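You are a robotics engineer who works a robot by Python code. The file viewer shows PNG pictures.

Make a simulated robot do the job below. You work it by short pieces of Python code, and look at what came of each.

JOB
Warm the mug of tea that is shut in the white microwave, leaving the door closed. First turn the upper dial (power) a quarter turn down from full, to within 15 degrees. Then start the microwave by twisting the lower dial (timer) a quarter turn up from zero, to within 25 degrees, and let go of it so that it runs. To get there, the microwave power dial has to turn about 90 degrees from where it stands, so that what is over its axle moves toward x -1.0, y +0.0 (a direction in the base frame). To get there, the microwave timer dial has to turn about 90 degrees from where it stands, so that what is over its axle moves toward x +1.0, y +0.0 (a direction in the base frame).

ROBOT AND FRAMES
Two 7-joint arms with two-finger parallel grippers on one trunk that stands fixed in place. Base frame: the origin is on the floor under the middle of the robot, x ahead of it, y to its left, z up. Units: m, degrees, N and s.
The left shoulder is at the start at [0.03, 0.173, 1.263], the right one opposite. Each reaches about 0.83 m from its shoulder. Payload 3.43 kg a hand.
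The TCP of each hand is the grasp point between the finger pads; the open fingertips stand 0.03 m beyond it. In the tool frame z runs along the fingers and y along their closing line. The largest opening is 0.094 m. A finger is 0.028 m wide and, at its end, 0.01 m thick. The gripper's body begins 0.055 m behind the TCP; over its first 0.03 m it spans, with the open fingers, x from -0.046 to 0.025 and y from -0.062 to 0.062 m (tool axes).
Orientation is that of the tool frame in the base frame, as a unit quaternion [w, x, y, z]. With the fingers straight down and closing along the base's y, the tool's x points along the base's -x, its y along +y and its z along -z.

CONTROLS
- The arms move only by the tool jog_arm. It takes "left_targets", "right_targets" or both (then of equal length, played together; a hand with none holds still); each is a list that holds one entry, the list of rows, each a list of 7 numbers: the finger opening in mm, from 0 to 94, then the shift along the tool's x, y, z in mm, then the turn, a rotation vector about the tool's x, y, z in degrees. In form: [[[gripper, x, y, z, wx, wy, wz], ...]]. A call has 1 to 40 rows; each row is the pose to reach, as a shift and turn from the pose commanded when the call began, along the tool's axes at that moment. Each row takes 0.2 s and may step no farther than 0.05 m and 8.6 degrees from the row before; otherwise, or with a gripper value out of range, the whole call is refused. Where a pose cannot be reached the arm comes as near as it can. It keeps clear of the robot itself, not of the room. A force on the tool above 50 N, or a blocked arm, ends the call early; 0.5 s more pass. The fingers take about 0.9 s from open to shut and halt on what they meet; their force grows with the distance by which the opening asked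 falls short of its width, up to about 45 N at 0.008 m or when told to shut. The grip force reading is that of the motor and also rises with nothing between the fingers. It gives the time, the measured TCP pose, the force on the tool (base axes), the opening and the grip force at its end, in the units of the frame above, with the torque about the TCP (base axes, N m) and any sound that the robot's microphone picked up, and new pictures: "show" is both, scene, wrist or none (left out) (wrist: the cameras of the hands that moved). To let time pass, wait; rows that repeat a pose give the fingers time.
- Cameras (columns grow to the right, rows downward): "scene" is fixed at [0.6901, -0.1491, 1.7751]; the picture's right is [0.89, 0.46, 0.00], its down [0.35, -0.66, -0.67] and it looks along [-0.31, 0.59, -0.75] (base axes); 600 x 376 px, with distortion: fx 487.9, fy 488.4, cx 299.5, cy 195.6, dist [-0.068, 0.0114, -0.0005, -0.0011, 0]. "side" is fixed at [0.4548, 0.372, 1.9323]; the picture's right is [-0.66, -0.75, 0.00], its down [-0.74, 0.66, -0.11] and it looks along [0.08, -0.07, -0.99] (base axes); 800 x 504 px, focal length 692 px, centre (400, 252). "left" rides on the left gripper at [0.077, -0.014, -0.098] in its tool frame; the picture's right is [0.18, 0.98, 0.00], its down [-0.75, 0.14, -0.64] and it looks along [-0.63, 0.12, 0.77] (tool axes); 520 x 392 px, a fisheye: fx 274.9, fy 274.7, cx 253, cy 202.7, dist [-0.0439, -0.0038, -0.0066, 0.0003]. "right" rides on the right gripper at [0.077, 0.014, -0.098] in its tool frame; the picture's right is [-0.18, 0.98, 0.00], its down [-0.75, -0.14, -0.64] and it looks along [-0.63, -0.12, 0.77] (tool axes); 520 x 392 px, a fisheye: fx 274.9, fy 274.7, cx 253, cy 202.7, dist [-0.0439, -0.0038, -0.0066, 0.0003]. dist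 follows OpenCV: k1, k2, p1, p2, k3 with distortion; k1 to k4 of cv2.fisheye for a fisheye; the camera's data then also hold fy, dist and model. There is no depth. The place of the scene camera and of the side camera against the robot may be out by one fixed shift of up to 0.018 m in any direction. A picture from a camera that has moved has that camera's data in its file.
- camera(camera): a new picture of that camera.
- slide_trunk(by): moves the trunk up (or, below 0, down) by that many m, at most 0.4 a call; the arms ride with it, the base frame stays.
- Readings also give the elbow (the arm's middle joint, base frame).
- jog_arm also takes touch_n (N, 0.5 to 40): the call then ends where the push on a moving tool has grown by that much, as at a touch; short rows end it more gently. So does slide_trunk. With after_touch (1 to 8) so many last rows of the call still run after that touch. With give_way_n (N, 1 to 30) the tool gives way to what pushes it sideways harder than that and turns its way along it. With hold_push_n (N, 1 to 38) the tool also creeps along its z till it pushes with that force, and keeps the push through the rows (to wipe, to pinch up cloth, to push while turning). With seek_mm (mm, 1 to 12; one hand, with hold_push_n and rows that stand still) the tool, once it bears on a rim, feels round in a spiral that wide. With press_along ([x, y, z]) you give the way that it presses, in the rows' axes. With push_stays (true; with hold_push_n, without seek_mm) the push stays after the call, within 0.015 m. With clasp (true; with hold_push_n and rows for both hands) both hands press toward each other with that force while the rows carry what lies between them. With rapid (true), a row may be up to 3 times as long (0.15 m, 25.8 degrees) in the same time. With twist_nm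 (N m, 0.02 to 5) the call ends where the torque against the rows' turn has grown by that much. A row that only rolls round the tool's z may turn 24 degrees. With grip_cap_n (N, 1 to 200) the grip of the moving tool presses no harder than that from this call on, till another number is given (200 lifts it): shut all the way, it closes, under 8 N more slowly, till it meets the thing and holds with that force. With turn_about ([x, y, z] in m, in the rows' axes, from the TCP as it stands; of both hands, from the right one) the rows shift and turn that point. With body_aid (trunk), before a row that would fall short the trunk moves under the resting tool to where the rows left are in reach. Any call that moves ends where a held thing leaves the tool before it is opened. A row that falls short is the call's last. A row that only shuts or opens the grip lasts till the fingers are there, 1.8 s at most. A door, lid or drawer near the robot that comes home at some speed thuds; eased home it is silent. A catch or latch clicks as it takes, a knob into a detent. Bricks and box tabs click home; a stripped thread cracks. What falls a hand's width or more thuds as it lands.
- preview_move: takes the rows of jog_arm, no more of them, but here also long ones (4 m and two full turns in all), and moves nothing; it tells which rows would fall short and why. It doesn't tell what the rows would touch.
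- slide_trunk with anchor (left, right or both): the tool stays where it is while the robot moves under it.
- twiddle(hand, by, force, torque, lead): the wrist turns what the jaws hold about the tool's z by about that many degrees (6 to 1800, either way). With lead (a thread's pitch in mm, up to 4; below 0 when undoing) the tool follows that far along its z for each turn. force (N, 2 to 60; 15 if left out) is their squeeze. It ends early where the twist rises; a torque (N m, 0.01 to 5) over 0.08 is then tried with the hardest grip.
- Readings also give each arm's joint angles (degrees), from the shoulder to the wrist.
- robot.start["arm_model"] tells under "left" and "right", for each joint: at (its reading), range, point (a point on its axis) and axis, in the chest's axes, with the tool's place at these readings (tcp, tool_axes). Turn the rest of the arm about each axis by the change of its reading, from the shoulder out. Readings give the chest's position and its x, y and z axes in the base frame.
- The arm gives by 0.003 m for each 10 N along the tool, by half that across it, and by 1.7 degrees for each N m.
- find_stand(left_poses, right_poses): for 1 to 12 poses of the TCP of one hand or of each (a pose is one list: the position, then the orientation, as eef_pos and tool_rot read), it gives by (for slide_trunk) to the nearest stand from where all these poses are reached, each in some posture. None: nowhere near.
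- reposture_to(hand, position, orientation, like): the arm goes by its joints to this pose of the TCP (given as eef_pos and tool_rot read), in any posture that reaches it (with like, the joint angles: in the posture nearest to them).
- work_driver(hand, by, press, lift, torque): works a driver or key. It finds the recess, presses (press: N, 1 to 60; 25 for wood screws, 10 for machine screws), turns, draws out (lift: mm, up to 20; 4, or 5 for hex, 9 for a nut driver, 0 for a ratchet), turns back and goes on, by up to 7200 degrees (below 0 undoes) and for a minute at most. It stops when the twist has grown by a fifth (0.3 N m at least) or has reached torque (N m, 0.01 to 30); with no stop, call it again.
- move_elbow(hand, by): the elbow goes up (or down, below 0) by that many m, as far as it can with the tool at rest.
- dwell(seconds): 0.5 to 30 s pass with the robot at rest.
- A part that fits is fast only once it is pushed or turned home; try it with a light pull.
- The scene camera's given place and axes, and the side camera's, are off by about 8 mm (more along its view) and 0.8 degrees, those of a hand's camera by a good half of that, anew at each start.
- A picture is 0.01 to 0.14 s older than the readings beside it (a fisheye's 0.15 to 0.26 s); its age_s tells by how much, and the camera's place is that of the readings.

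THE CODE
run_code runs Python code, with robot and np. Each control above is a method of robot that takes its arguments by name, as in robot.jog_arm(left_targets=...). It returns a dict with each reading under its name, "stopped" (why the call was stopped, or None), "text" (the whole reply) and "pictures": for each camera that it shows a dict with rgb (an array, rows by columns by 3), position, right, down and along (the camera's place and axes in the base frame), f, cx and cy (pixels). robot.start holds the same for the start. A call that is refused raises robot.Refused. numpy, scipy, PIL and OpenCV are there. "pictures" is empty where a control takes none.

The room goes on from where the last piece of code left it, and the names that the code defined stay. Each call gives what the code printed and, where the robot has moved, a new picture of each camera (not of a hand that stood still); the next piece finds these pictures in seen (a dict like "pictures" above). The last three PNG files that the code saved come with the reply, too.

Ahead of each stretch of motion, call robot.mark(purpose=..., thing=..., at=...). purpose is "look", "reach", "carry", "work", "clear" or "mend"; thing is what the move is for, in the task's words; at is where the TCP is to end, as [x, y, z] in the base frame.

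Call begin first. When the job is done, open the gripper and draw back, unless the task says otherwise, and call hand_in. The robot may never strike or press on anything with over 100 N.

Request:
begin()

```text
The code runs in /workdir/runs/start0.
time_s: 0.0
left_eef_pos: [0.2471, 0.3507, 1.3143]
left_tool_rot: [0.0, 0.0, 1.0, 0.0]
left_contact_force: [0.4, -0.4, -0.6]
left_torque: [-0.01, 0.02, -0.02]
left_width: 0.0937
left_finger_force: 0.0
left_joint angles: [19.4, -18.3, -0.4, 118.1, -19.7, 74.1, -15.3]
left_elbow: [-0.0346, 0.2589, 1.5687]
right_eef_pos: [0.4287, 0.015, 1.2853]
right_tool_rot: [-0.001, -0.001, 1.0, 0.0]
right_contact_force: [-1.0, -0.4, -0.7]
right_torque: [0.02, 0.0, 0.03]
right_width: 0.094
right_finger_force: 0.1
right_joint angles: [-35.4, 30.7, -4.0, 87.7, -15.6, 73.1, 37.9]
right_elbow: [0.1908, -0.157, 1.544]
trunk travel left (down, up): [-0.38, 0.03]
chest position: [0.0003, -0.0002, 1.2633]
chest axes: [[1.0, -0.0002, 0.0], [0.0002, 1.0, 0.0], [0.0, 0.0, 1.0]]
at 0 s; pictures: scene, right, left, side
```

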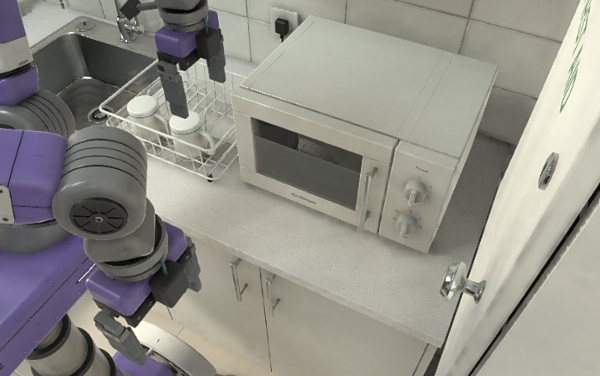

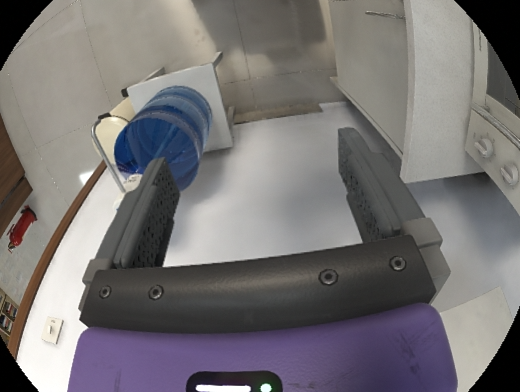

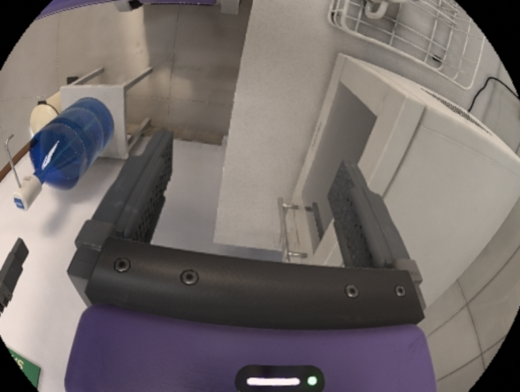

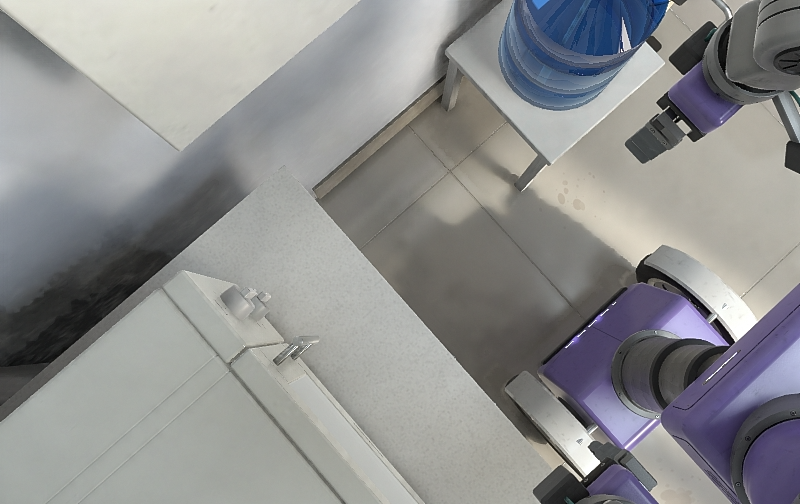

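```python
from PIL import Image
import cv2
S=robot.start
print(S.keys())
for k,v in S['pictures'].items():
    print(k,{a:(b if a!='rgb' else b.shape) for a,b in v.items()})
print(S['arm_model'])
def crop(p,box,sc,name):
    im=Image.fromarray(p['rgb']).crop(box)
    im=im.resize((im.width*sc,im.height*sc),Image.BICUBIC); im.save(name)
P=S['pictures']
crop(P['scene'],(340,130,480,270),7,'a.png')
crop(P['side'],(170,250,330,390),7,'b.png')
crop(P['right'],(420,80,520,220),7,'c.png')
```

```text
dict_keys(['stopped', 'text', 'time_s', 'left_eef_pos', 'left_tool_rot', 'left_contact_force', 'left_torque', 'left_width', 'left_finger_force', 'left_joint angles', 'left_elbow', 'right_eef_pos', 'right_tool_rot', 'right_contact_force', 'right_torque', 'right_width', 'right_finger_force', 'right_joint angles', 'right_elbow', 'trunk travel left (down, up)', 'chest position', 'chest axes', 'pictures', 'arm_model'])
scene {'position': array([ 0.6901, -0.1491,  1.7751]), 'right': array([0.8858, 0.464 , 0.    ]), 'down': array([ 0.3464, -0.6614, -0.6653]), 'along': array([-0.3087,  0.5893, -0.7466]), 'f': 487.9, 'cx': 299.5, 'cy': 195.6, 'fy': 488.4, 'dist': array([-0.068 ,  0.0114, -0.0005, -0.0011,  0.    ]), 'model': 'radial', 'age_s': 0.088, 'rgb': (376, 600, 3)}
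right {'position': array([0.3509, 0.0301, 1.3828]), 'right': array([1.853e-01, 9.827e-01, 5.000e-04]), 'down': array([ 0.7528, -0.1422,  0.6426]), 'along': array([ 0.6316, -0.1187, -0.7662]), 'f': 274.9, 'cx': 253.0, 'cy': 202.7, 'fy': 274.7, 'dist': array([-0.0439, -0.0038, -0.0066,  0.0003]), 'model': 'fisheye', 'age_s': 0.225, 'rgb': (392, 520, 3)}
left {'position': array([0.1701, 0.3366, 1.4115]), 'right': array([-1.837e-01,  9.830e-01, -8.000e-04]), 'down': array([0.754 , 0.1414, 0.6415]), 'along': array([ 0.6307,  0.1172, -0.7671]), 'f': 274.9, 'cx': 253.0, 'cy': 202.7, 'fy': 274.7, 'dist': array([-0.0439, -0.0038, -0.0066,  0.0003]), 'model': 'fisheye', 'age_s': 0.187, 'rgb': (392, 520, 3)}
side {'position': array([0.4548, 0.372 , 1.9323]), 'right': array([-0.6623, -0.7492,  0.    ]), 'down': array([-0.7446,  0.6582, -0.1112]), 'along': array([ 0.0833, -0.0737, -0.9938]), 'f': 692.4, 'cx': 400.0, 'cy': 252.0, 'age_s': 0.084, 'rgb': (504, 800, 3)}
{'left': {'at': [19.38, -18.35, -0.38, 118.11, -19.73, 74.14, -15.34], 'range': [[-129.0, 129.0], [-84.0, 118.0], [-147.0, 147.0], [2.0, 147.0], [-164.0, 164.0], [-115.0, 115.0], [-172.0, 172.0]], 'point': [[0.03, 0.1192, -0.1485], [0.03, 0.1734, 0.0], [0.0013, 0.1954, 0.0897], [-0.034, 0.2613, 0.3056], [0.06, 0.2995, 0.3117], [0.2477, 0.3509, 0.2564], [0.2477, 0.3509, 0.1864]], 'axis': [[0.0, 0.3429, 0.9394], [-0.3319, 0.8861, -0.3235], [0.2969, -0.2274, -0.9275], [-0.3378, 0.8835, -0.3247], [-0.9277, -0.2542, 0.2733], [-0.2643, 0.9644, 0.0], [0.0, 0.0, 1.0]], 'slides': [False, False, False, False, False, False, False], 'tcp': [0.2477, 0.3509, 0.0514], 'tool_axes': [[-1.0, 0.0003, 0.0], [0.0003, 1.0, 0.0], [0.0, 0.0, -1.0]]}, 'right': {'at': [-35.4, 30.74, -3.99, 87.71, -15.58, 73.05, 37.88], 'range': [[-129.0, 129.0], [-84.0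, 118.0], [-147.0, 147.0], [2.0, 147.0], [-164.0, 164.0], [-115.0, 115.0], [-172.0, 172.0]], 'point': [[0.03, -0.1192, -0.1485], [0.03, -0.1734, 0.0], [0.0703, -0.175, 0.0879], [0.1906, -0.1579, 0.2814], [0.2762, -0.1034, 0.2863], [0.4291, 0.0154, 0.2273], [0.429, 0.0154, 0.1573]], 'axis': [[0.0, 0.3429, -0.9394], [-0.5793, 0.7657, 0.2795], [0.4167, -0.0166, 0.9089], [-0.5292, 0.8086, 0.2573], [0.7553, 0.587, -0.2916], [-0.6136, 0.7896, 0.0005], [-0.0003, 0.0003, -1.0]], 'slides': [False, False, False, False, False, False, False], 'tcp': [0.429, 0.0154, 0.0223], 'tool_axes': [[-1.0, 0.0006, 0.0003], [0.0006, 1.0, 0.0003], [-0.0003, 0.0003, -1.0]]}}
at 0 s; pictures: a.png, b.png, c.png
```

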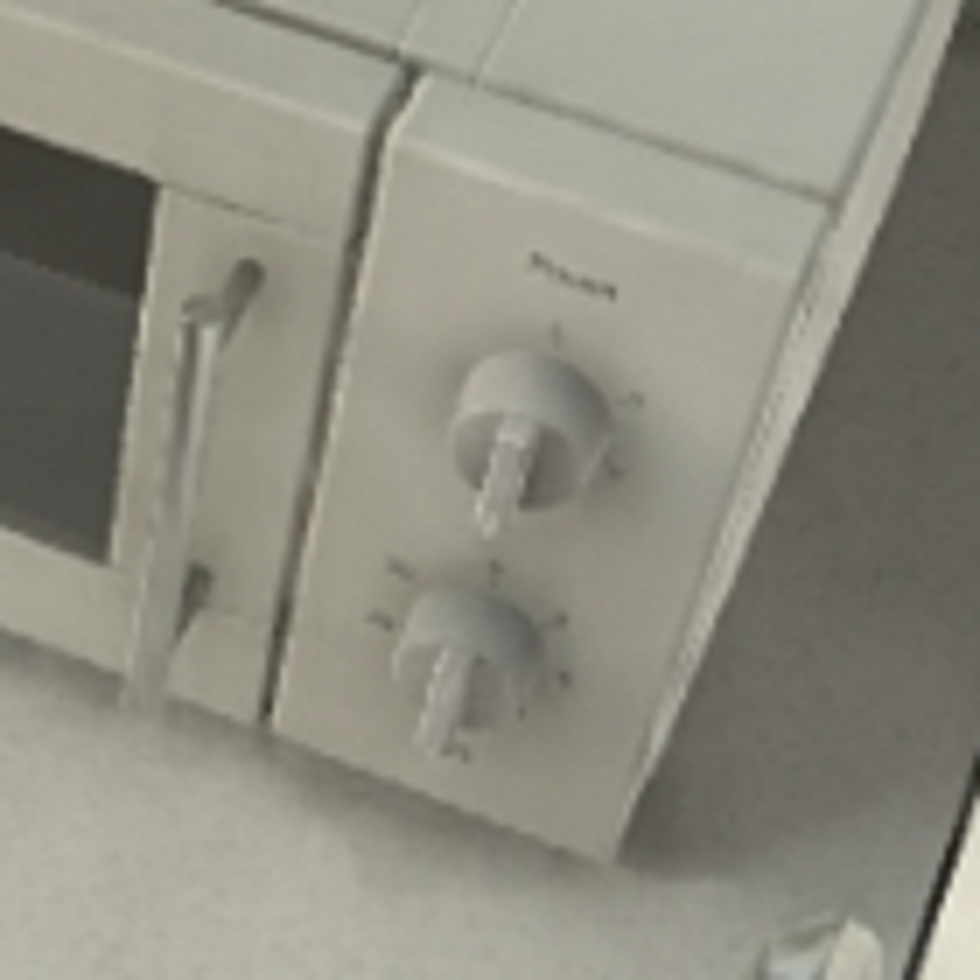

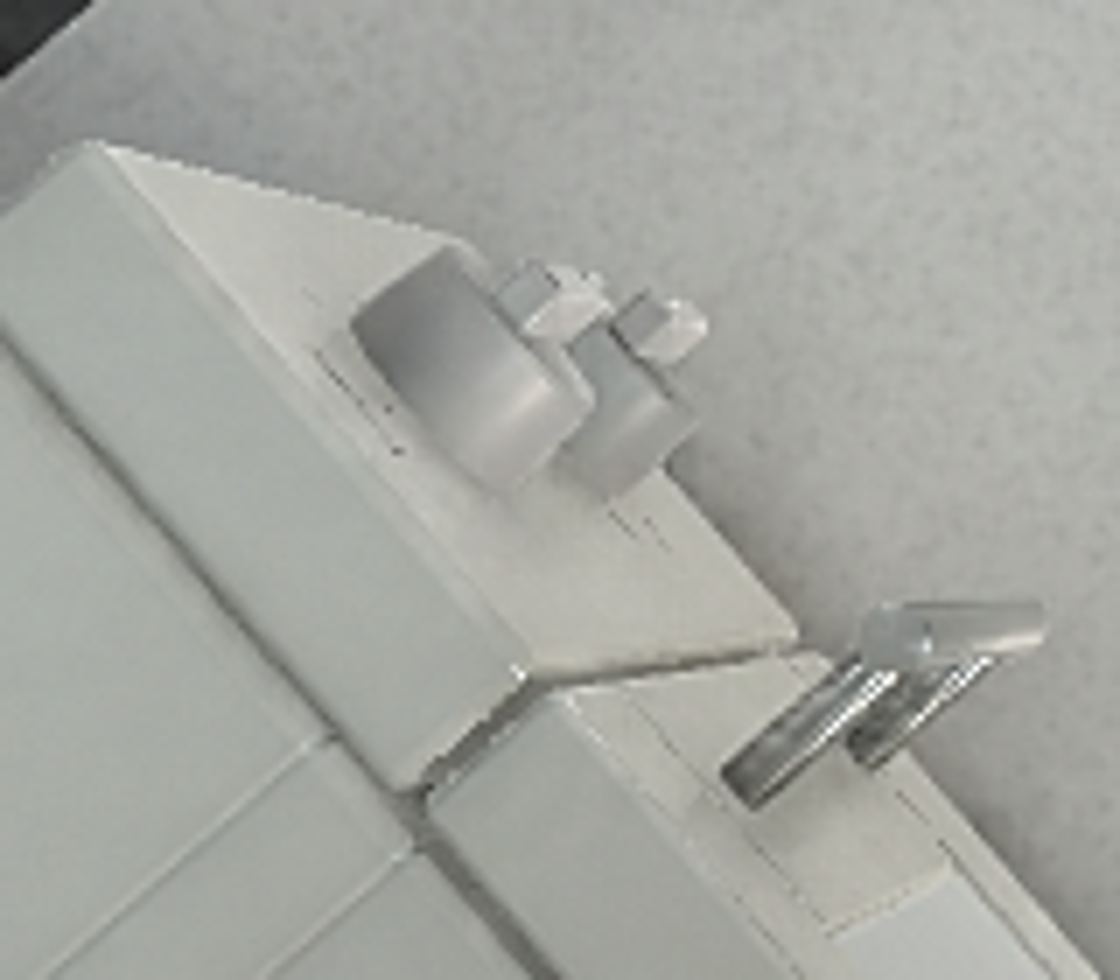

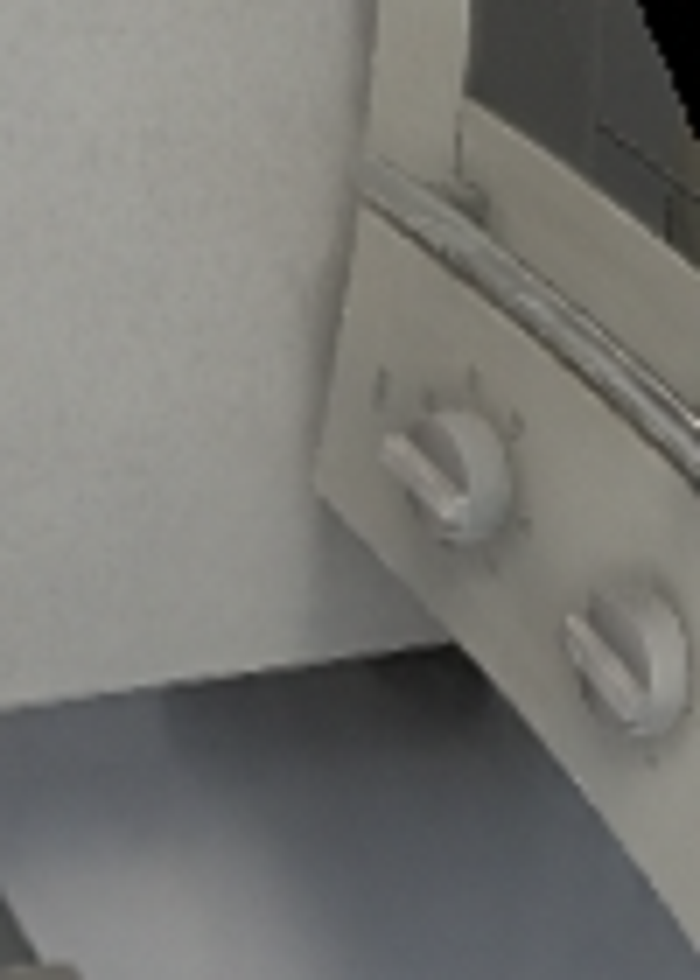

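```python
from scipy.spatial.transform import Rotation as Rot
def Kof(p): return np.array([[p['f'],0,p['cx']],[0,p.get('fy',p['f']),p['cy']],[0,0,1.]])
def Rof(p): return np.stack([p['right'],p['down'],p['along']],1)
def ray(p,uv):
    K=Kof(p); pt=np.array(uv,float).reshape(1,1,2)
    m=p.get('model')
    if m=='fisheye': n=cv2.fisheye.undistortPoints(pt,K,np.array(p['dist'],float))
    elif m=='radial': n=cv2.undistortPoints(pt,K,np.array(p['dist'],float))
    else: n=cv2.undistortPoints(pt,K,None)
    d=Rof(p)@np.array([*n.ravel(),1.]); return np.array(p['position'],float),d/np.linalg.norm(d)
def proj(p,X):
    X=np.atleast_2d(np.array(X,float)); c=(X-p['position'])@Rof(p); K=Kof(p); m=p.get('model')
    z=np.zeros(3)
    if m=='fisheye': u,_=cv2.fisheye.projectPoints(c.reshape(-1,1,3),z,z,K,np.array(p['dist'],float))
    else: u,_=cv2.projectPoints(c.reshape(-1,1,3),z,z,K,np.array(p['dist'],float) if m else None)
    return u.reshape(-1,2)
def tri(obs):
    A=np.zeros((3,3));b=np.zeros(3);rs=[]
    for p,uv in obs:
        o,d=ray(p,uv);M=np.eye(3)-np.outer(d,d);A+=M;b+=M@o;rs.append((o,M))
    X=np.linalg.solve(A,b); return X,[round(float(np.linalg.norm(M@(X-o))),4) for o,M in rs]
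def onplane(p,uv,ax,val):
    o,d=ray(p,uv); return o+d*(val-o[ax])/d[ax]
def cv(box,sc,uv): return ((uv[0]+.5)/sc+box[0]-.5,(uv[1]+.5)/sc+box[1]-.5)
sc=lambda u,v:(P['scene'],cv((340,130),7,(u,v)))
sd=lambda u,v:(P['side'],cv((170,250),7,(u,v)))
rt=lambda u,v:(P['right'],cv((420,80),7,(u,v)))
np.set_printoptions(precision=4,suppress=True)
print('up bar top front',tri([sc(512,440),sd(545,305),rt(632,720)]),tri([sc(512,440),sd(545,305)]))
print('up bar bot front',tri([sc(488,532),sd(598,295),rt(572,622)]))
print('lo bar top front',tri([sc(450,672),sd(655,330),rt(452,512)]),tri([sc(450,672),sd(655,330)]))
print('lo bar bot front',tri([sc(428,752),sd(700,320),rt(390,442)]))
print('panel top right',tri([sc(795,285),sd(103,147)]))
print('panel top left',tri([sc(390,145),sd(527,675)]))
print('panel bot right',tri([sc(612,862),sd(465,240),rt(316,487)]))
print('panel bot left',tri([sc(272,728),sd(797,637)]))
print('handle top',tri([sc(202,308),sd(893,635)]))
print('handle bot',tri([sc(142,712),sd(1035,622),rt(368,178)]))
for n,k in (('a','scene'),('b','side'),('c','left')):
    im=Image.fromarray(P[k]['rgb']); im.resize((im.width*2,im.height*2),Image.BICUBIC).save(n+'.png')
```

```text
up bar top front (array([0.6045, 0.4731, 1.1177]), [0.007, 0.0052, 0.0076]) (array([0.6014, 0.4767, 1.1159]), [0.0046, 0.0046])
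up bar bot front (array([0.6032, 0.4725, 1.081 ]), [0.0057, 0.0048, 0.0029])
lo bar top front (array([0.6041, 0.4741, 1.0176]), [0.0074, 0.0052, 0.0067]) (array([0.6015, 0.4766, 1.0182]), [0.0053, 0.0053])
lo bar bot front (array([0.6035, 0.4719, 0.9822]), [0.0068, 0.0055, 0.0042])
panel top right (array([0.6556, 0.5052, 1.1738]), [0.0046, 0.0046])
panel top left (array([0.5482, 0.5081, 1.1718]), [0.0054, 0.0054])
panel bot right (array([0.6601, 0.505 , 0.9193]), [0.0066, 0.0044, 0.006])
panel bot left (array([0.5487, 0.506 , 0.9258]), [0.006, 0.006])
handle top (array([0.5178, 0.4656, 1.1353]), [0.0061, 0.0061])
handle bot (array([0.5198, 0.462 , 0.9614]), [0.0071, 0.0045, 0.007])
at 0 s; pictures: a.png, b.png, c.png
```

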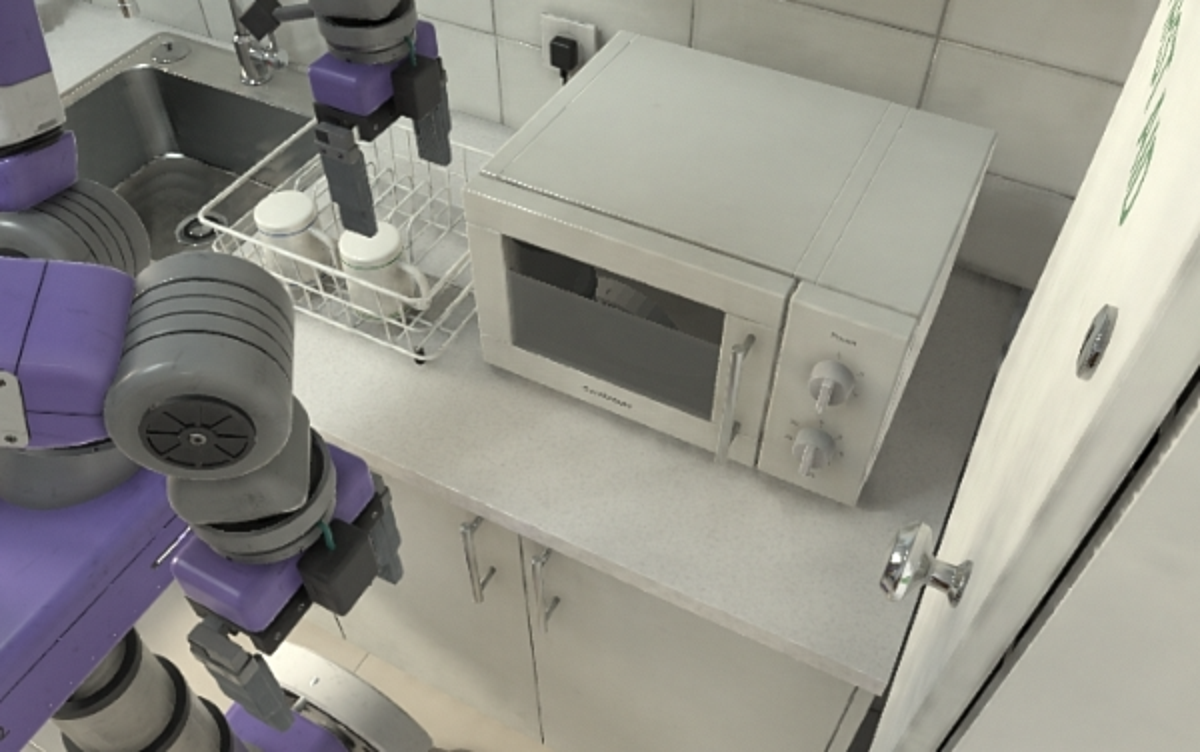

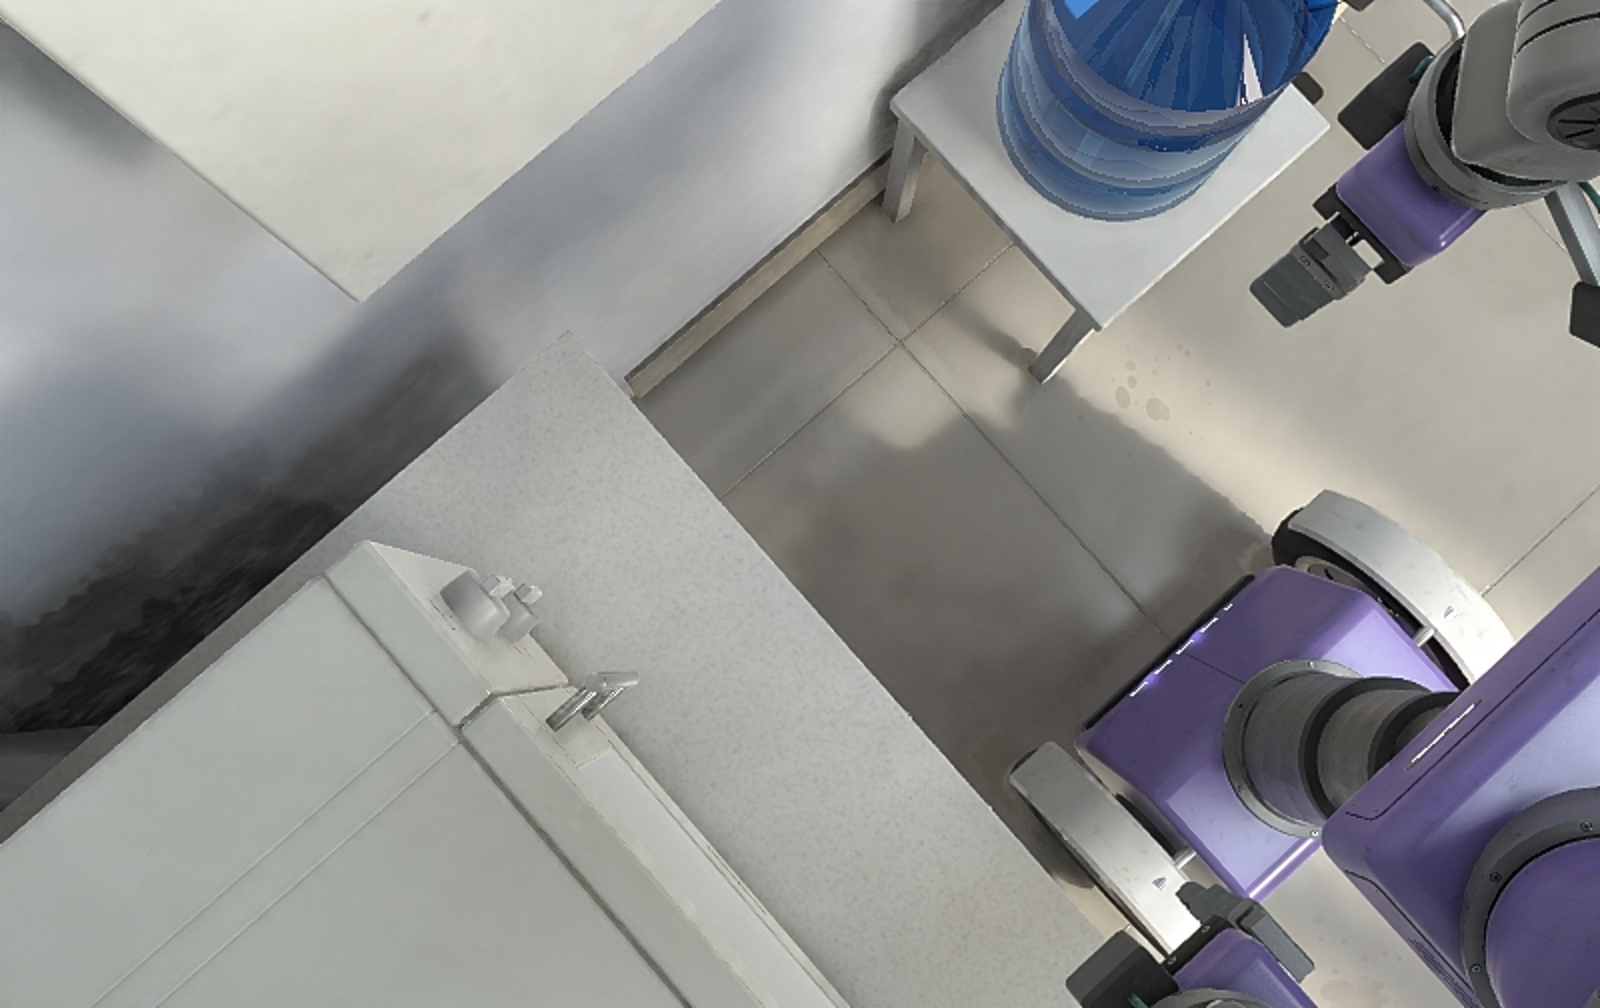

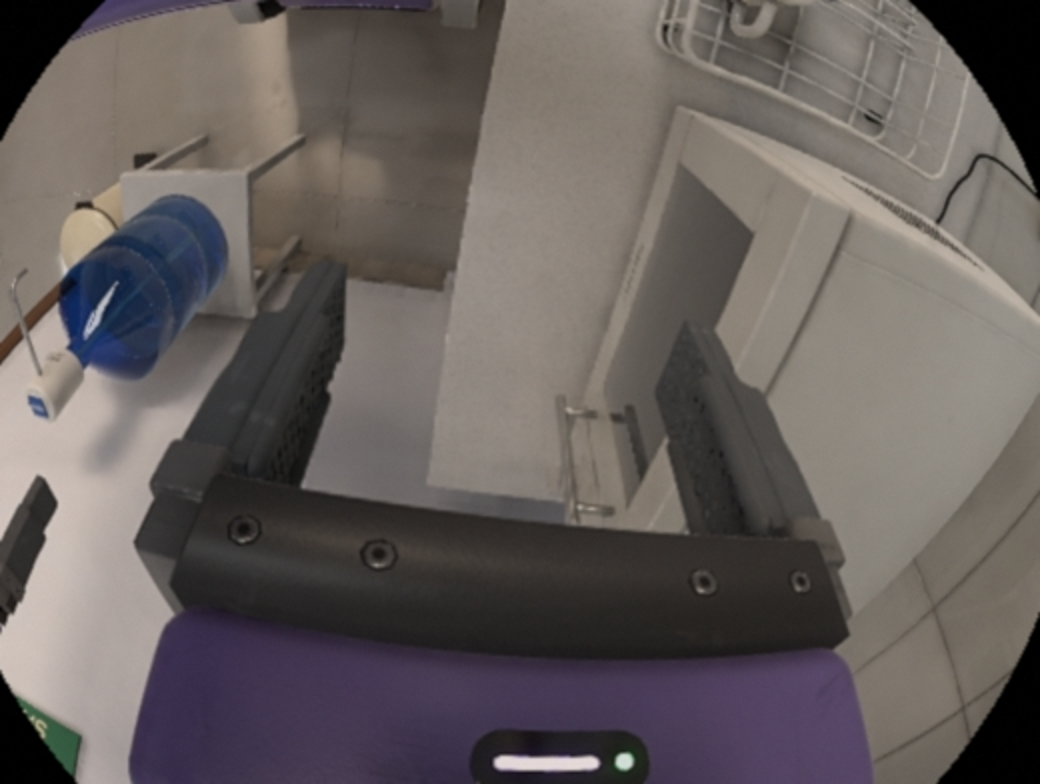

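```python
s2=lambda k,u,v:(P[k],cv((0,0),2,(u,v)))
print('counter corner',tri([s2('scene',883,682),s2('side',568,331),s2('left',428,484)]))
for uv in [(568,331),(1095,935),(340,520)]: print('counter edge',onplane(*s2('side',*uv),2,0.91))
print('wall foot',onplane(*s2('side',640,398),2,0),onplane(*s2('side',885,185),2,0))
print('stool corner',tri([s2('side',892,100),s2('left',252,316)]),tri([s2('side',1098,322),s2('left',248,170)]))
print('pump',tri([s2('left',55,380),(P['right'],(128,195))]))
print('pump spout',tri([s2('left',17,277),(P['right'],(96,122))]))
print('mw top left front',tri([s2('scene',467,190),s2('left',808,192)]))
print('mw bot left front',tri([s2('scene',484,362),s2('left',680,107)]))
for x in (0.72,0.75,0.8,0.85): print('cab corner',onplane(*s2('side',362,302),0,x),'knob',onplane(*s2('scene',960,583),0,x))
def quat(R):
    q=Rot.from_matrix(R).as_quat(); return [q[3],q[0],q[1],q[2]]
def mat(q): return Rot.from_quat([q[1],q[2],q[3],q[0]]).as_matrix()
R1=np.array([[0,1,0],[0,0,1],[1,0,0.]])
Rz=lambda a:Rot.from_euler('z',a,degrees=True).as_matrix()
poses=[[0.603,0.40,1.10]+quat(R1),[0.603,0.465,1.10]+quat(R1),[0.603,0.465,1.10]+quat(R1@Rz(-90)),[0.603,0.465,1.0]+quat(R1),[0.603,0.465,1.0]+quat(R1@Rz(90)),[0.603,0.40,1.0]+quat(R1@Rz(90))]
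poses=[[float(x) for x in p] for p in poses]
print(robot.find_stand(left_poses=poses)['text'])
```

```text
counter corner (array([0.7484, 0.3362, 0.9049]), [0.0065, 0.0088, 0.0037])
counter edge [0.755  0.3403 0.91  ]
counter edge [0.1675 0.3438 0.91  ]
counter edge [0.7581 0.5598 0.91  ]
wall foot [0.881  0.2985 0.    ] [ 0.8833 -0.1694  0.    ]
stool corner (array([ 0.8754, -0.1502,  0.3547]), [0.0046, 0.0046]) (array([ 0.5169, -0.1609,  0.3243]), [0.0053, 0.0053])
pump (array([ 0.7086, -0.3709,  0.8522]), [0.0095, 0.0095])
pump spout (array([ 0.466 , -0.3129,  0.9196]), [0.0039, 0.0039])
mw top left front (array([0.2032, 0.4912, 1.1832]), [0.0033, 0.0033])
mw bot left front (array([0.1996, 0.4944, 0.9341]), [0.0015, 0.0015])
cab corner [0.72   0.4164 1.2873] knob [0.72   0.0568 1.4888]
cab corner [0.75   0.4214 1.2143] knob [0.75   0.2634 1.2015]
cab corner [0.8    0.4298 1.0927] knob [0.8    0.6076 0.7226]
cab corner [0.85   0.4382 0.9711] knob [0.85   0.9519 0.2438]
by: -0.2
at 0 s; pictures: scene, side
```

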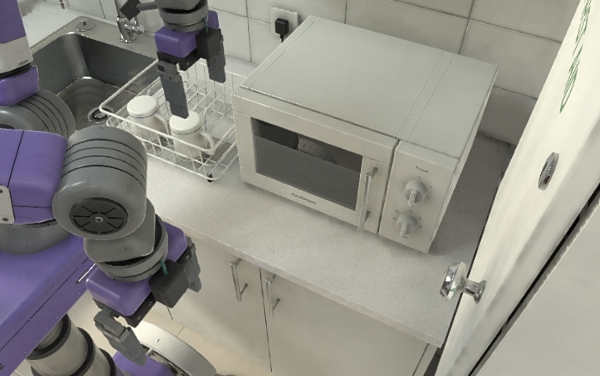

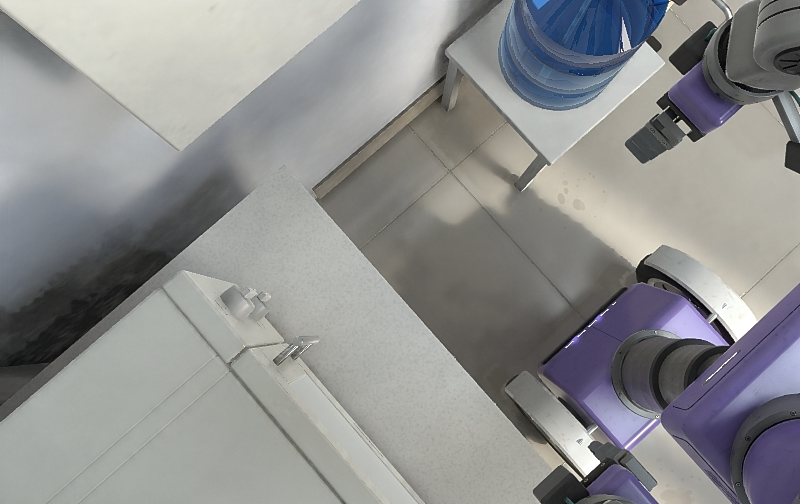

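```python
print('cab corner',tri([s2('side',362,302),s2('scene',1000,372)]))
o,d=ray(*s2('side',362,302))
for x in (0.70,0.71,0.72,0.73,0.75): print(x,proj(P['scene'],onplane(*s2('side',362,302),0,x))*2, proj(P['side'],onplane(*s2('scene',960,583),0,x))*2)
print('mw front top edge (side)',[onplane(*s2('side',*uv),2,1.175) for uv in [(369,541),(490,692),(790,1005)]])
print('mw seam (side)',[onplane(*s2('side',*uv),2,1.175) for uv in [(326,577),(460,738),(688,1005)]])
print('mw bottom (scene)',[onplane(*s2('scene',*uv),2,0.925) for uv in [(484,362),(757,467),(855,505)]])
print('counter (scene)',[onplane(*s2('scene',*uv),2,0.91) for uv in [(330,432),(883,682)]])
AM=S['arm_model']['left']
def fk(q,chest=np.array([0,0,1.2633]),AM=AM):
    R=np.eye(3);t=np.zeros(3);pts=[]
    for i in range(7):
        a=np.array(AM['axis'][i]);a/=np.linalg.norm(a);p=np.array(AM['point'][i])
        pts.append(R@p+t+chest)
        Ri=Rot.from_rotvec(a*np.radians(q[i]-AM['at'][i])).as_matrix()
        t=R@(p-Ri@p)+t;R=R@Ri
    return R@np.array(AM['tcp'])+t+chest,R@np.array(AM['tool_axes']).T,np.array(pts)
from scipy.optimize import least_squares
rng=np.array(AM['range'])
def ik(p,R,q0,cz):
    def f(q):
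        a,b,_=fk(q,np.array([0,0,cz]))
        return np.r_[(a-p)*1000,np.degrees(Rot.from_matrix(b@R.T).as_rotvec())*3,(q-q0)*0.02]
    r=least_squares(f,np.clip(q0,rng[:,0]+.01,rng[:,1]-.01),bounds=(rng[:,0],rng[:,1]));return r.x,np.linalg.norm(r.fun[:6])
from scipy.spatial.transform import Slerp
p0=np.array(S['left_eef_pos']);R0=mat(S['left_tool_rot'])
for dz in (-0.15,-0.2):
    q=np.array(S['left_joint angles']);cz=1.2633+dz
    sl=Slerp([0,1],Rot.from_matrix([R0,R1]))
    for s in np.linspace(0,1,11):
        p=(p0+[0,0,dz])*(1-s)+s*np.array([0.603,0.40,1.10])
        q,e=ik(p,sl(s).as_matrix(),q,cz);pts=fk(q,np.array([0,0,cz]))[2]
        print(round(s,1),q.round(0),round(e,1),pts[3],pts[5])
    for pp in poses:
        q,e=ik(np.array(pp[:3]),mat(pp[3:]),q,cz);print(pp[:3],q.round(0),round(e,1),fk(q,np.array([0,0,cz]))[2][3])
```

```text
cab corner (array([0.7301, 0.4177, 1.2549]), [0.0031, 0.0031])
0.7 [[994.6352 279.1496]] [[ 1605.3391 -1556.3285]]
0.71 [[999.0344 308.4111]] [[1216.0488 -912.2091]]
0.72 [[1003.1814  336.3186]] [[ 972.3971 -509.0631]]
0.73 [[1007.0954  362.9554]] [[ 805.5346 -232.9727]]
0.75 [[1014.2922  412.7205]] [[591.7686 120.7243]]
mw front top edge (side) [array([0.66  , 0.5066, 1.175 ]), array([0.5531, 0.5097, 1.175 ]), array([0.3224, 0.4964, 1.175 ])]
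mw seam (side) [array([0.6603, 0.5368, 1.175 ]), array([0.545 , 0.5377, 1.175 ]), array([0.3581, 0.5368, 1.175 ])]
mw bottom (scene) [array([0.1937, 0.4998, 0.925 ]), array([0.5425, 0.5042, 0.925 ]), array([0.6542, 0.5051, 0.925 ])]
counter (scene) [array([0.0866, 0.3349, 0.91  ]), array([0.7416, 0.3322, 0.91  ])]
0.0 [ 19. -18.  -0. 118. -20.  74. -15.] 0.0 [-0.0345  0.2611  1.4189] [0.2471 0.3507 1.3693]
0.1 [ 17.  -9.   4. 113. -28.  78. -12.] 0.0 [0.0167 0.2782 1.42  ] [0.3058 0.3295 1.3599]
0.2 [ 15.   1.   7. 107. -37.  83. -11.] 0.0 [0.0694 0.2894 1.4136] [0.3605 0.3065 1.3446]
0.3 [ 11.  10.   8. 101. -45.  88. -12.] 0.0 [0.1209 0.2927 1.4009] [0.4104 0.2829 1.3239]
0.4 [  8.  19.   7.  95. -54.  94. -15.] 0.0 [0.1688 0.2882 1.3831] [0.4548 0.2599 1.2984]
0.5 [  5.  28.   6.  89. -62.  98. -20.] 0.0 [0.2111 0.2778 1.3614] [0.4934 0.2387 1.2688]
0.6 [  3.  36.   4.  83. -70. 101. -27.] 0.0 [0.247  0.2636 1.3369] [0.526  0.2205 1.2363]
0.7 [  1.  43.   1.  76. -78. 102. -35.] 0.0 [0.2765 0.2478 1.3105] [0.5527 0.2063 1.2019]
0.8 [ -1.  50.  -2.  71. -86. 101. -43.] 0.0 [0.3001 0.2325 1.283 ] [0.574  0.197  1.1669]
0.9 [ -2.  56.  -6.  65. -94.  98. -51.] 0.0 [0.3182 0.2193 1.2549] [0.5905 0.1931 1.1325]
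1.0 [  -2.   62.  -10.   60. -101.   94.  -58.] 0.0 [0.3318 0.2096 1.2266] [0.603 0.195 1.1  ]
[0.603, 0.4, 1.1] [  -2.   62.  -10.   60. -101.   94.  -58.] 0.0 [0.3318 0.2096 1.2266]
[0.603, 0.465, 1.1] [   4.   62.  -11.   57. -103.   88.  -60.] 0.0 [0.3292 0.2392 1.22  ]
[0.603, 0.465, 1.1] [   6.   61.   -5.   57. -108.   90.   30.] 0.0 [0.3276 0.2495 1.2176]
[0.603, 0.465, 1.0] [   8.   73.  -10.   51. -105.   88.  -53.] 0.0 [0.3452 0.2395 1.1515]
[0.603, 0.465, 1.0] [   6.   74.  -14.   51. -101.   86. -143.] 0.0 [0.3464 0.2334 1.1524]
[0.603, 0.4, 1.0] [   1.   74.  -12.   54.  -99.   92. -141.] 0.0 [0.3497 0.2021 1.16  ]
0.0 [ 19. -18.  -0. 118. -20.  74. -15.] 0.0 [-0.0345  0.2611  1.3689] [0.2471 0.3507 1.3193]
0.1 [ 17.  -9.   4. 112. -28.  79. -13.] 0.0 [0.0158 0.2778 1.3701] [0.3058 0.3295 1.3149]
0.2 [ 14.   0.   7. 106. -37.  84. -12.] 0.0 [0.0674 0.2886 1.3642] [0.3605 0.3065 1.3046]
0.3 [ 11.  10.   8.  99. -45.  91. -13.] 0.0 [0.1176 0.2917 1.3523] [0.4104 0.2829 1.2889]
0.4 [  8.  18.   8.  93. -53.  97. -17.] 0.0 [0.1641 0.2871 1.3359] [0.4548 0.2599 1.2684]
0.5 [  5.  26.   7.  86. -62. 101. -23.] 0.0 [0.2051 0.2768 1.3161] [0.4934 0.2387 1.2438]
0.6 [  2.  34.   5.  80. -71. 104. -31.] 0.0 [0.2397 0.2629 1.294 ] [0.526  0.2205 1.2163]
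0.7 [ -0.  41.   2.  74. -79. 104. -39.] 0.0 [0.268  0.2476 1.2708] [0.5527 0.2063 1.1869]
0.8 [ -2.  47.  -1.  69. -88. 103. -48.] 0.0 [0.2905 0.233  1.2471] [0.574  0.197  1.1569]
0.9 [ -3.  53.  -5.  64. -95. 100. -56.] 0.0 [0.308  0.2209 1.2235] [0.5905 0.1931 1.1275]
1.0 [  -3.   58.   -8.   59. -102.   95.  -64.] 0.0 [0.3213 0.2123 1.2006] [0.603 0.195 1.1  ]
[0.603, 0.4, 1.1] [  -3.   58.   -8.   59. -102.   95.  -64.] 0.0 [0.3213 0.2123 1.2006]
[0.603, 0.465, 1.1] [   3.   57.   -9.   56. -104.   88.  -65.] 0.0 [0.3191 0.2412 1.1939]
[0.603, 0.465, 1.1] [   5.   57.   -3.   56. -109.   91.   24.] 0.0 [0.3177 0.2512 1.1913]
[0.603, 0.465, 1.0] [   6.   67.   -9.   55. -105.   89.  -56.] 0.0 [0.3378 0.2431 1.1385]
[0.603, 0.465, 1.0] [   5.   67.  -13.   55. -102.   87. -145.] 0.0 [0.339  0.236  1.1397]
[0.603, 0.4, 1.0] [  -1.   68.  -11.   58. -100.   93. -144.] 0.0 [0.3418 0.2054 1.1466]
at 0 s; pictures: none, as the robot has not moved
```

```python
def pose(r): return np.array(r['left_eef_pos'],float),mat(r['left_tool_rot'])
def rows_from(pc,Rc,way):
    return [[float(g)]+[float(x) for x in Rc.T@(np.array(p)-pc)*1000]+[float(x) for x in np.degrees(Rot.from_matrix(Rc.T@R).as_rotvec())] for g,p,R in way]
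ease=lambda s:s*s*(3-2*s)
robot.mark(purpose='reach',thing='microwave power dial',at=[0.603,0.40,1.10])
r=robot.slide_trunk(by=-0.2);print(r['text'])
pc,Rc=pose(r)
sl=Slerp([0,1],Rot.from_matrix([Rc,R1]));pg=np.array([0.603,0.40,1.10])
N=22
way=[(94-34*ease(s),pc+(pg-pc)*ease(s),sl(ease(s)).as_matrix()) for s in np.arange(1,N+1)/N]
rows=rows_from(pc,Rc,way)
print(robot.preview_move(left_targets=[rows])['text'])
```

```text
time_s: 3.0
left_eef_pos: [0.2474, 0.3499, 1.1153]
left_tool_rot: [0.0, 0.001, 1.0, 0.0]
left_contact_force: [0.4, -0.1, 0.2]
left_torque: [-0.01, -0.01, 0.01]
left_width: 0.0937
left_finger_force: 0.1
left_joint angles: [19.4, -18.4, -0.3, 118.0, -19.7, 74.2, -15.4]
left_elbow: [-0.0317, 0.2596, 1.3681]
right_eef_pos: [0.4296, 0.0159, 1.0849]
right_tool_rot: [-0.001, -0.001, 1.0, 0.0]
right_contact_force: [0.4, 0.5, -0.6]
right_torque: [-0.02, 0.02, -0.02]
right_width: 0.094
right_finger_force: 0.1
right_joint angles: [-35.4, 30.7, -3.9, 87.6, -15.6, 73.2, 37.9]
right_elbow: [0.1881, -0.1587, 1.345]
trunk travel left (down, up): [-0.18, 0.23]
chest position: [0.0005, 0.001, 1.0615]
chest axes: [[1.0, 0.0, 0.0], [0.0, 1.0, 0.0], [0.0, 0.0, 1.0]]
every row is in reach
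at 3 s; pictures: scene, right, left, side
```

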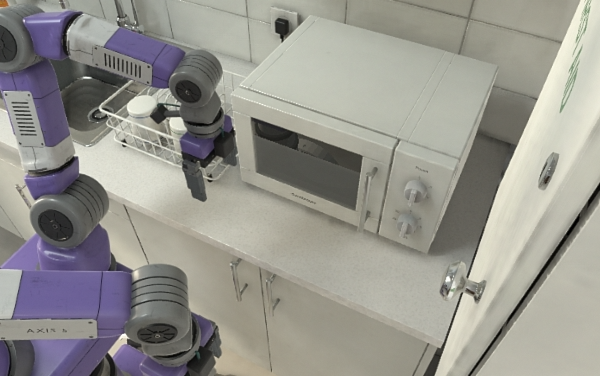

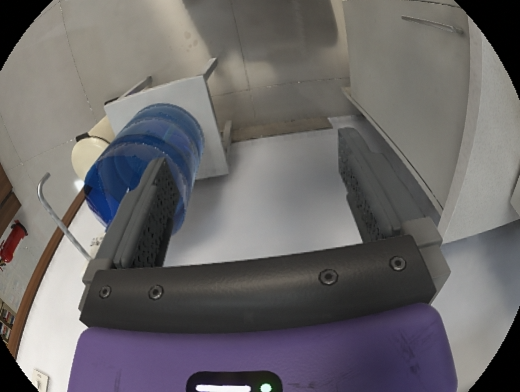

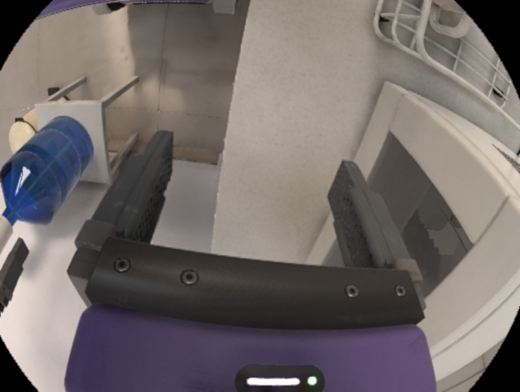

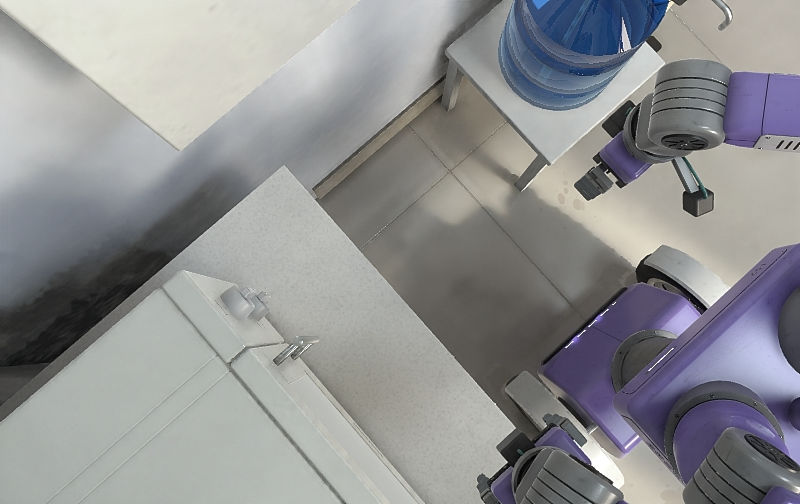

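```python
P1=dict(seen); r1=r
r=robot.jog_arm(left_targets=[rows]);print(r['text'])
```

```text
time_s: 7.7
left_eef_pos: [0.6017, 0.402, 1.0993]
left_tool_rot: [-0.501, 0.498, 0.499, 0.501]
left_contact_force: [-0.2, 0.2, 0.2]
left_torque: [-0.02, -0.04, -0.02]
left_width: 0.0598
left_finger_force: 0.1
left_joint angles: [-3.0, 57.9, -8.6, 59.1, -102.4, 94.6, -63.4]
left_elbow: [0.323, 0.2127, 1.1996]
right_eef_pos: [0.4286, 0.0154, 1.0857]
right_tool_rot: [-0.001, -0.001, 1.0, 0.0]
right_contact_force: [-0.2, -0.2, 1.0]
right_torque: [-0.01, 0.0, -0.01]
right_width: 0.094
right_finger_force: 0.1
right_joint angles: [-35.3, 30.8, -3.9, 87.8, -15.6, 73.0, 38.0]
right_elbow: [0.1927, -0.1588, 1.3449]
left joints allow a turn about the tool's z of: [100.0, -240.0]
trunk travel left (down, up): [-0.18, 0.23]
chest position: [0.0003, 0.001, 1.062]
chest axes: [[1.0, 0.0, 0.0002], [0.0, 1.0, 0.0], [-0.0002, 0.0, 1.0]]
at 8 s; pictures: scene, left, side
```

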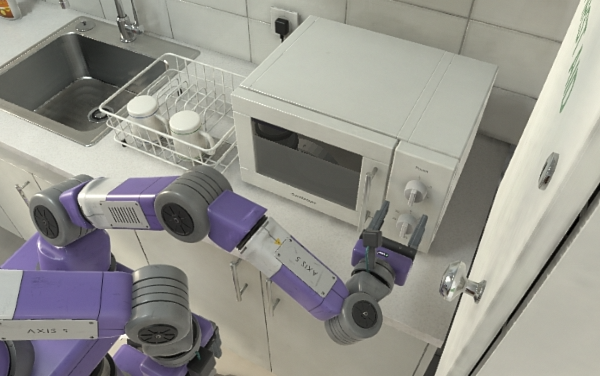

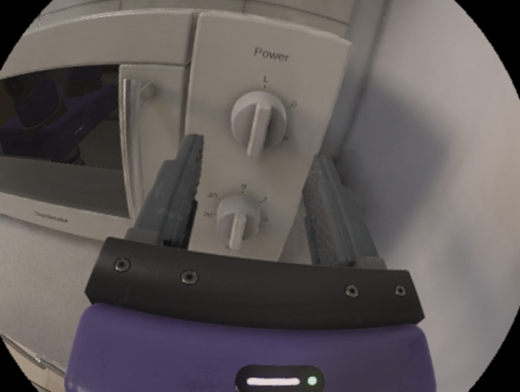

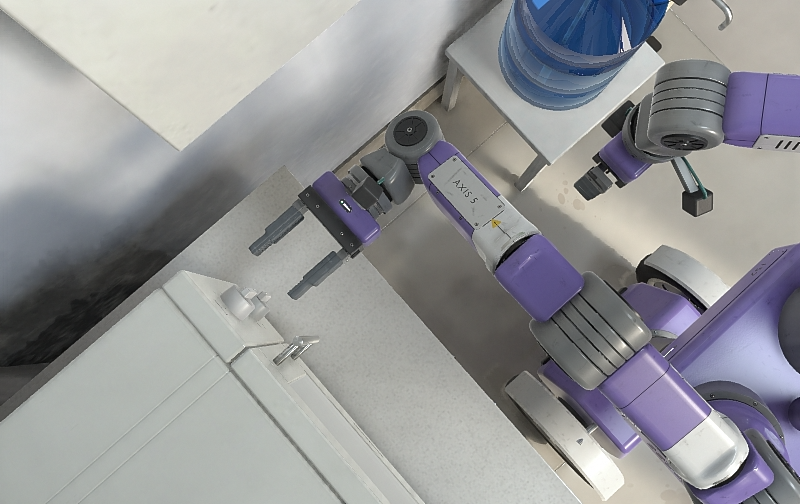

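```python
P2=dict(seen); r2=r
def avg(cam,n=6):
    ps=[robot.camera(camera=cam)['pictures'][cam] for _ in range(n)]
    p=dict(ps[-1]);p['rgb']=np.mean([q['rgb'] for q in ps],0).round().astype(np.uint8);return p
for k in ('left','scene','side'): P2[k]=avg(k,4)
def crop(p,box,sc,name,pts=None,st=True):
    a=p['rgb'][box[1]:box[3],box[0]:box[2]].astype(float)
    if st: lo,hi=np.percentile(a,[0.5,99.9]);a=np.clip((a-lo)/(hi-lo),0,1)*255
    im=Image.fromarray(a.astype(np.uint8));im=np.array(im.resize((im.width*sc,im.height*sc),Image.BICUBIC))
    if pts is not None:
        for u,v in proj(p,pts): cv2.circle(im,(int(round((u+.5-box[0])*sc-.5)),int(round((v+.5-box[1])*sc-.5))),2,(255,0,0),-1)
    Image.fromarray(im).save(name)
pc,Rc=pose(r2)
def tips(r):
    pc,Rc=pose(r);w=r['left_width']/2
    return np.array([pc+Rc@np.array([x,s*y,0.03]) for s in (-1,1) for y in (w,w+0.01) for x in (0.014,-0.014)])
crop(P2['left'],(170,70,350,260),6,'a.png',tips(r2))
crop(P2['side'],(205,215,325,335),9,'b.png',tips(r2))
crop(P2['scene'],(365,165,445,250),12,'c.png',tips(r2))
print({a:b for a,b in P2['left'].items() if a!='rgb'})
```

```text
{'position': array([0.5871, 0.3044, 1.175 ]), 'right': array([0.9829, 0.0002, 0.1841]), 'down': array([ 0.1419, -0.6383, -0.7566]), 'along': array([ 0.1174,  0.7698, -0.6274]), 'f': 274.9, 'cx': 253.0, 'cy': 202.7, 'fy': 274.7, 'dist': array([-0.0439, -0.0038, -0.0066,  0.0003]), 'model': 'fisheye', 'age_s': 0.166}
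at 8 s; pictures: a.png, b.png, c.png
```

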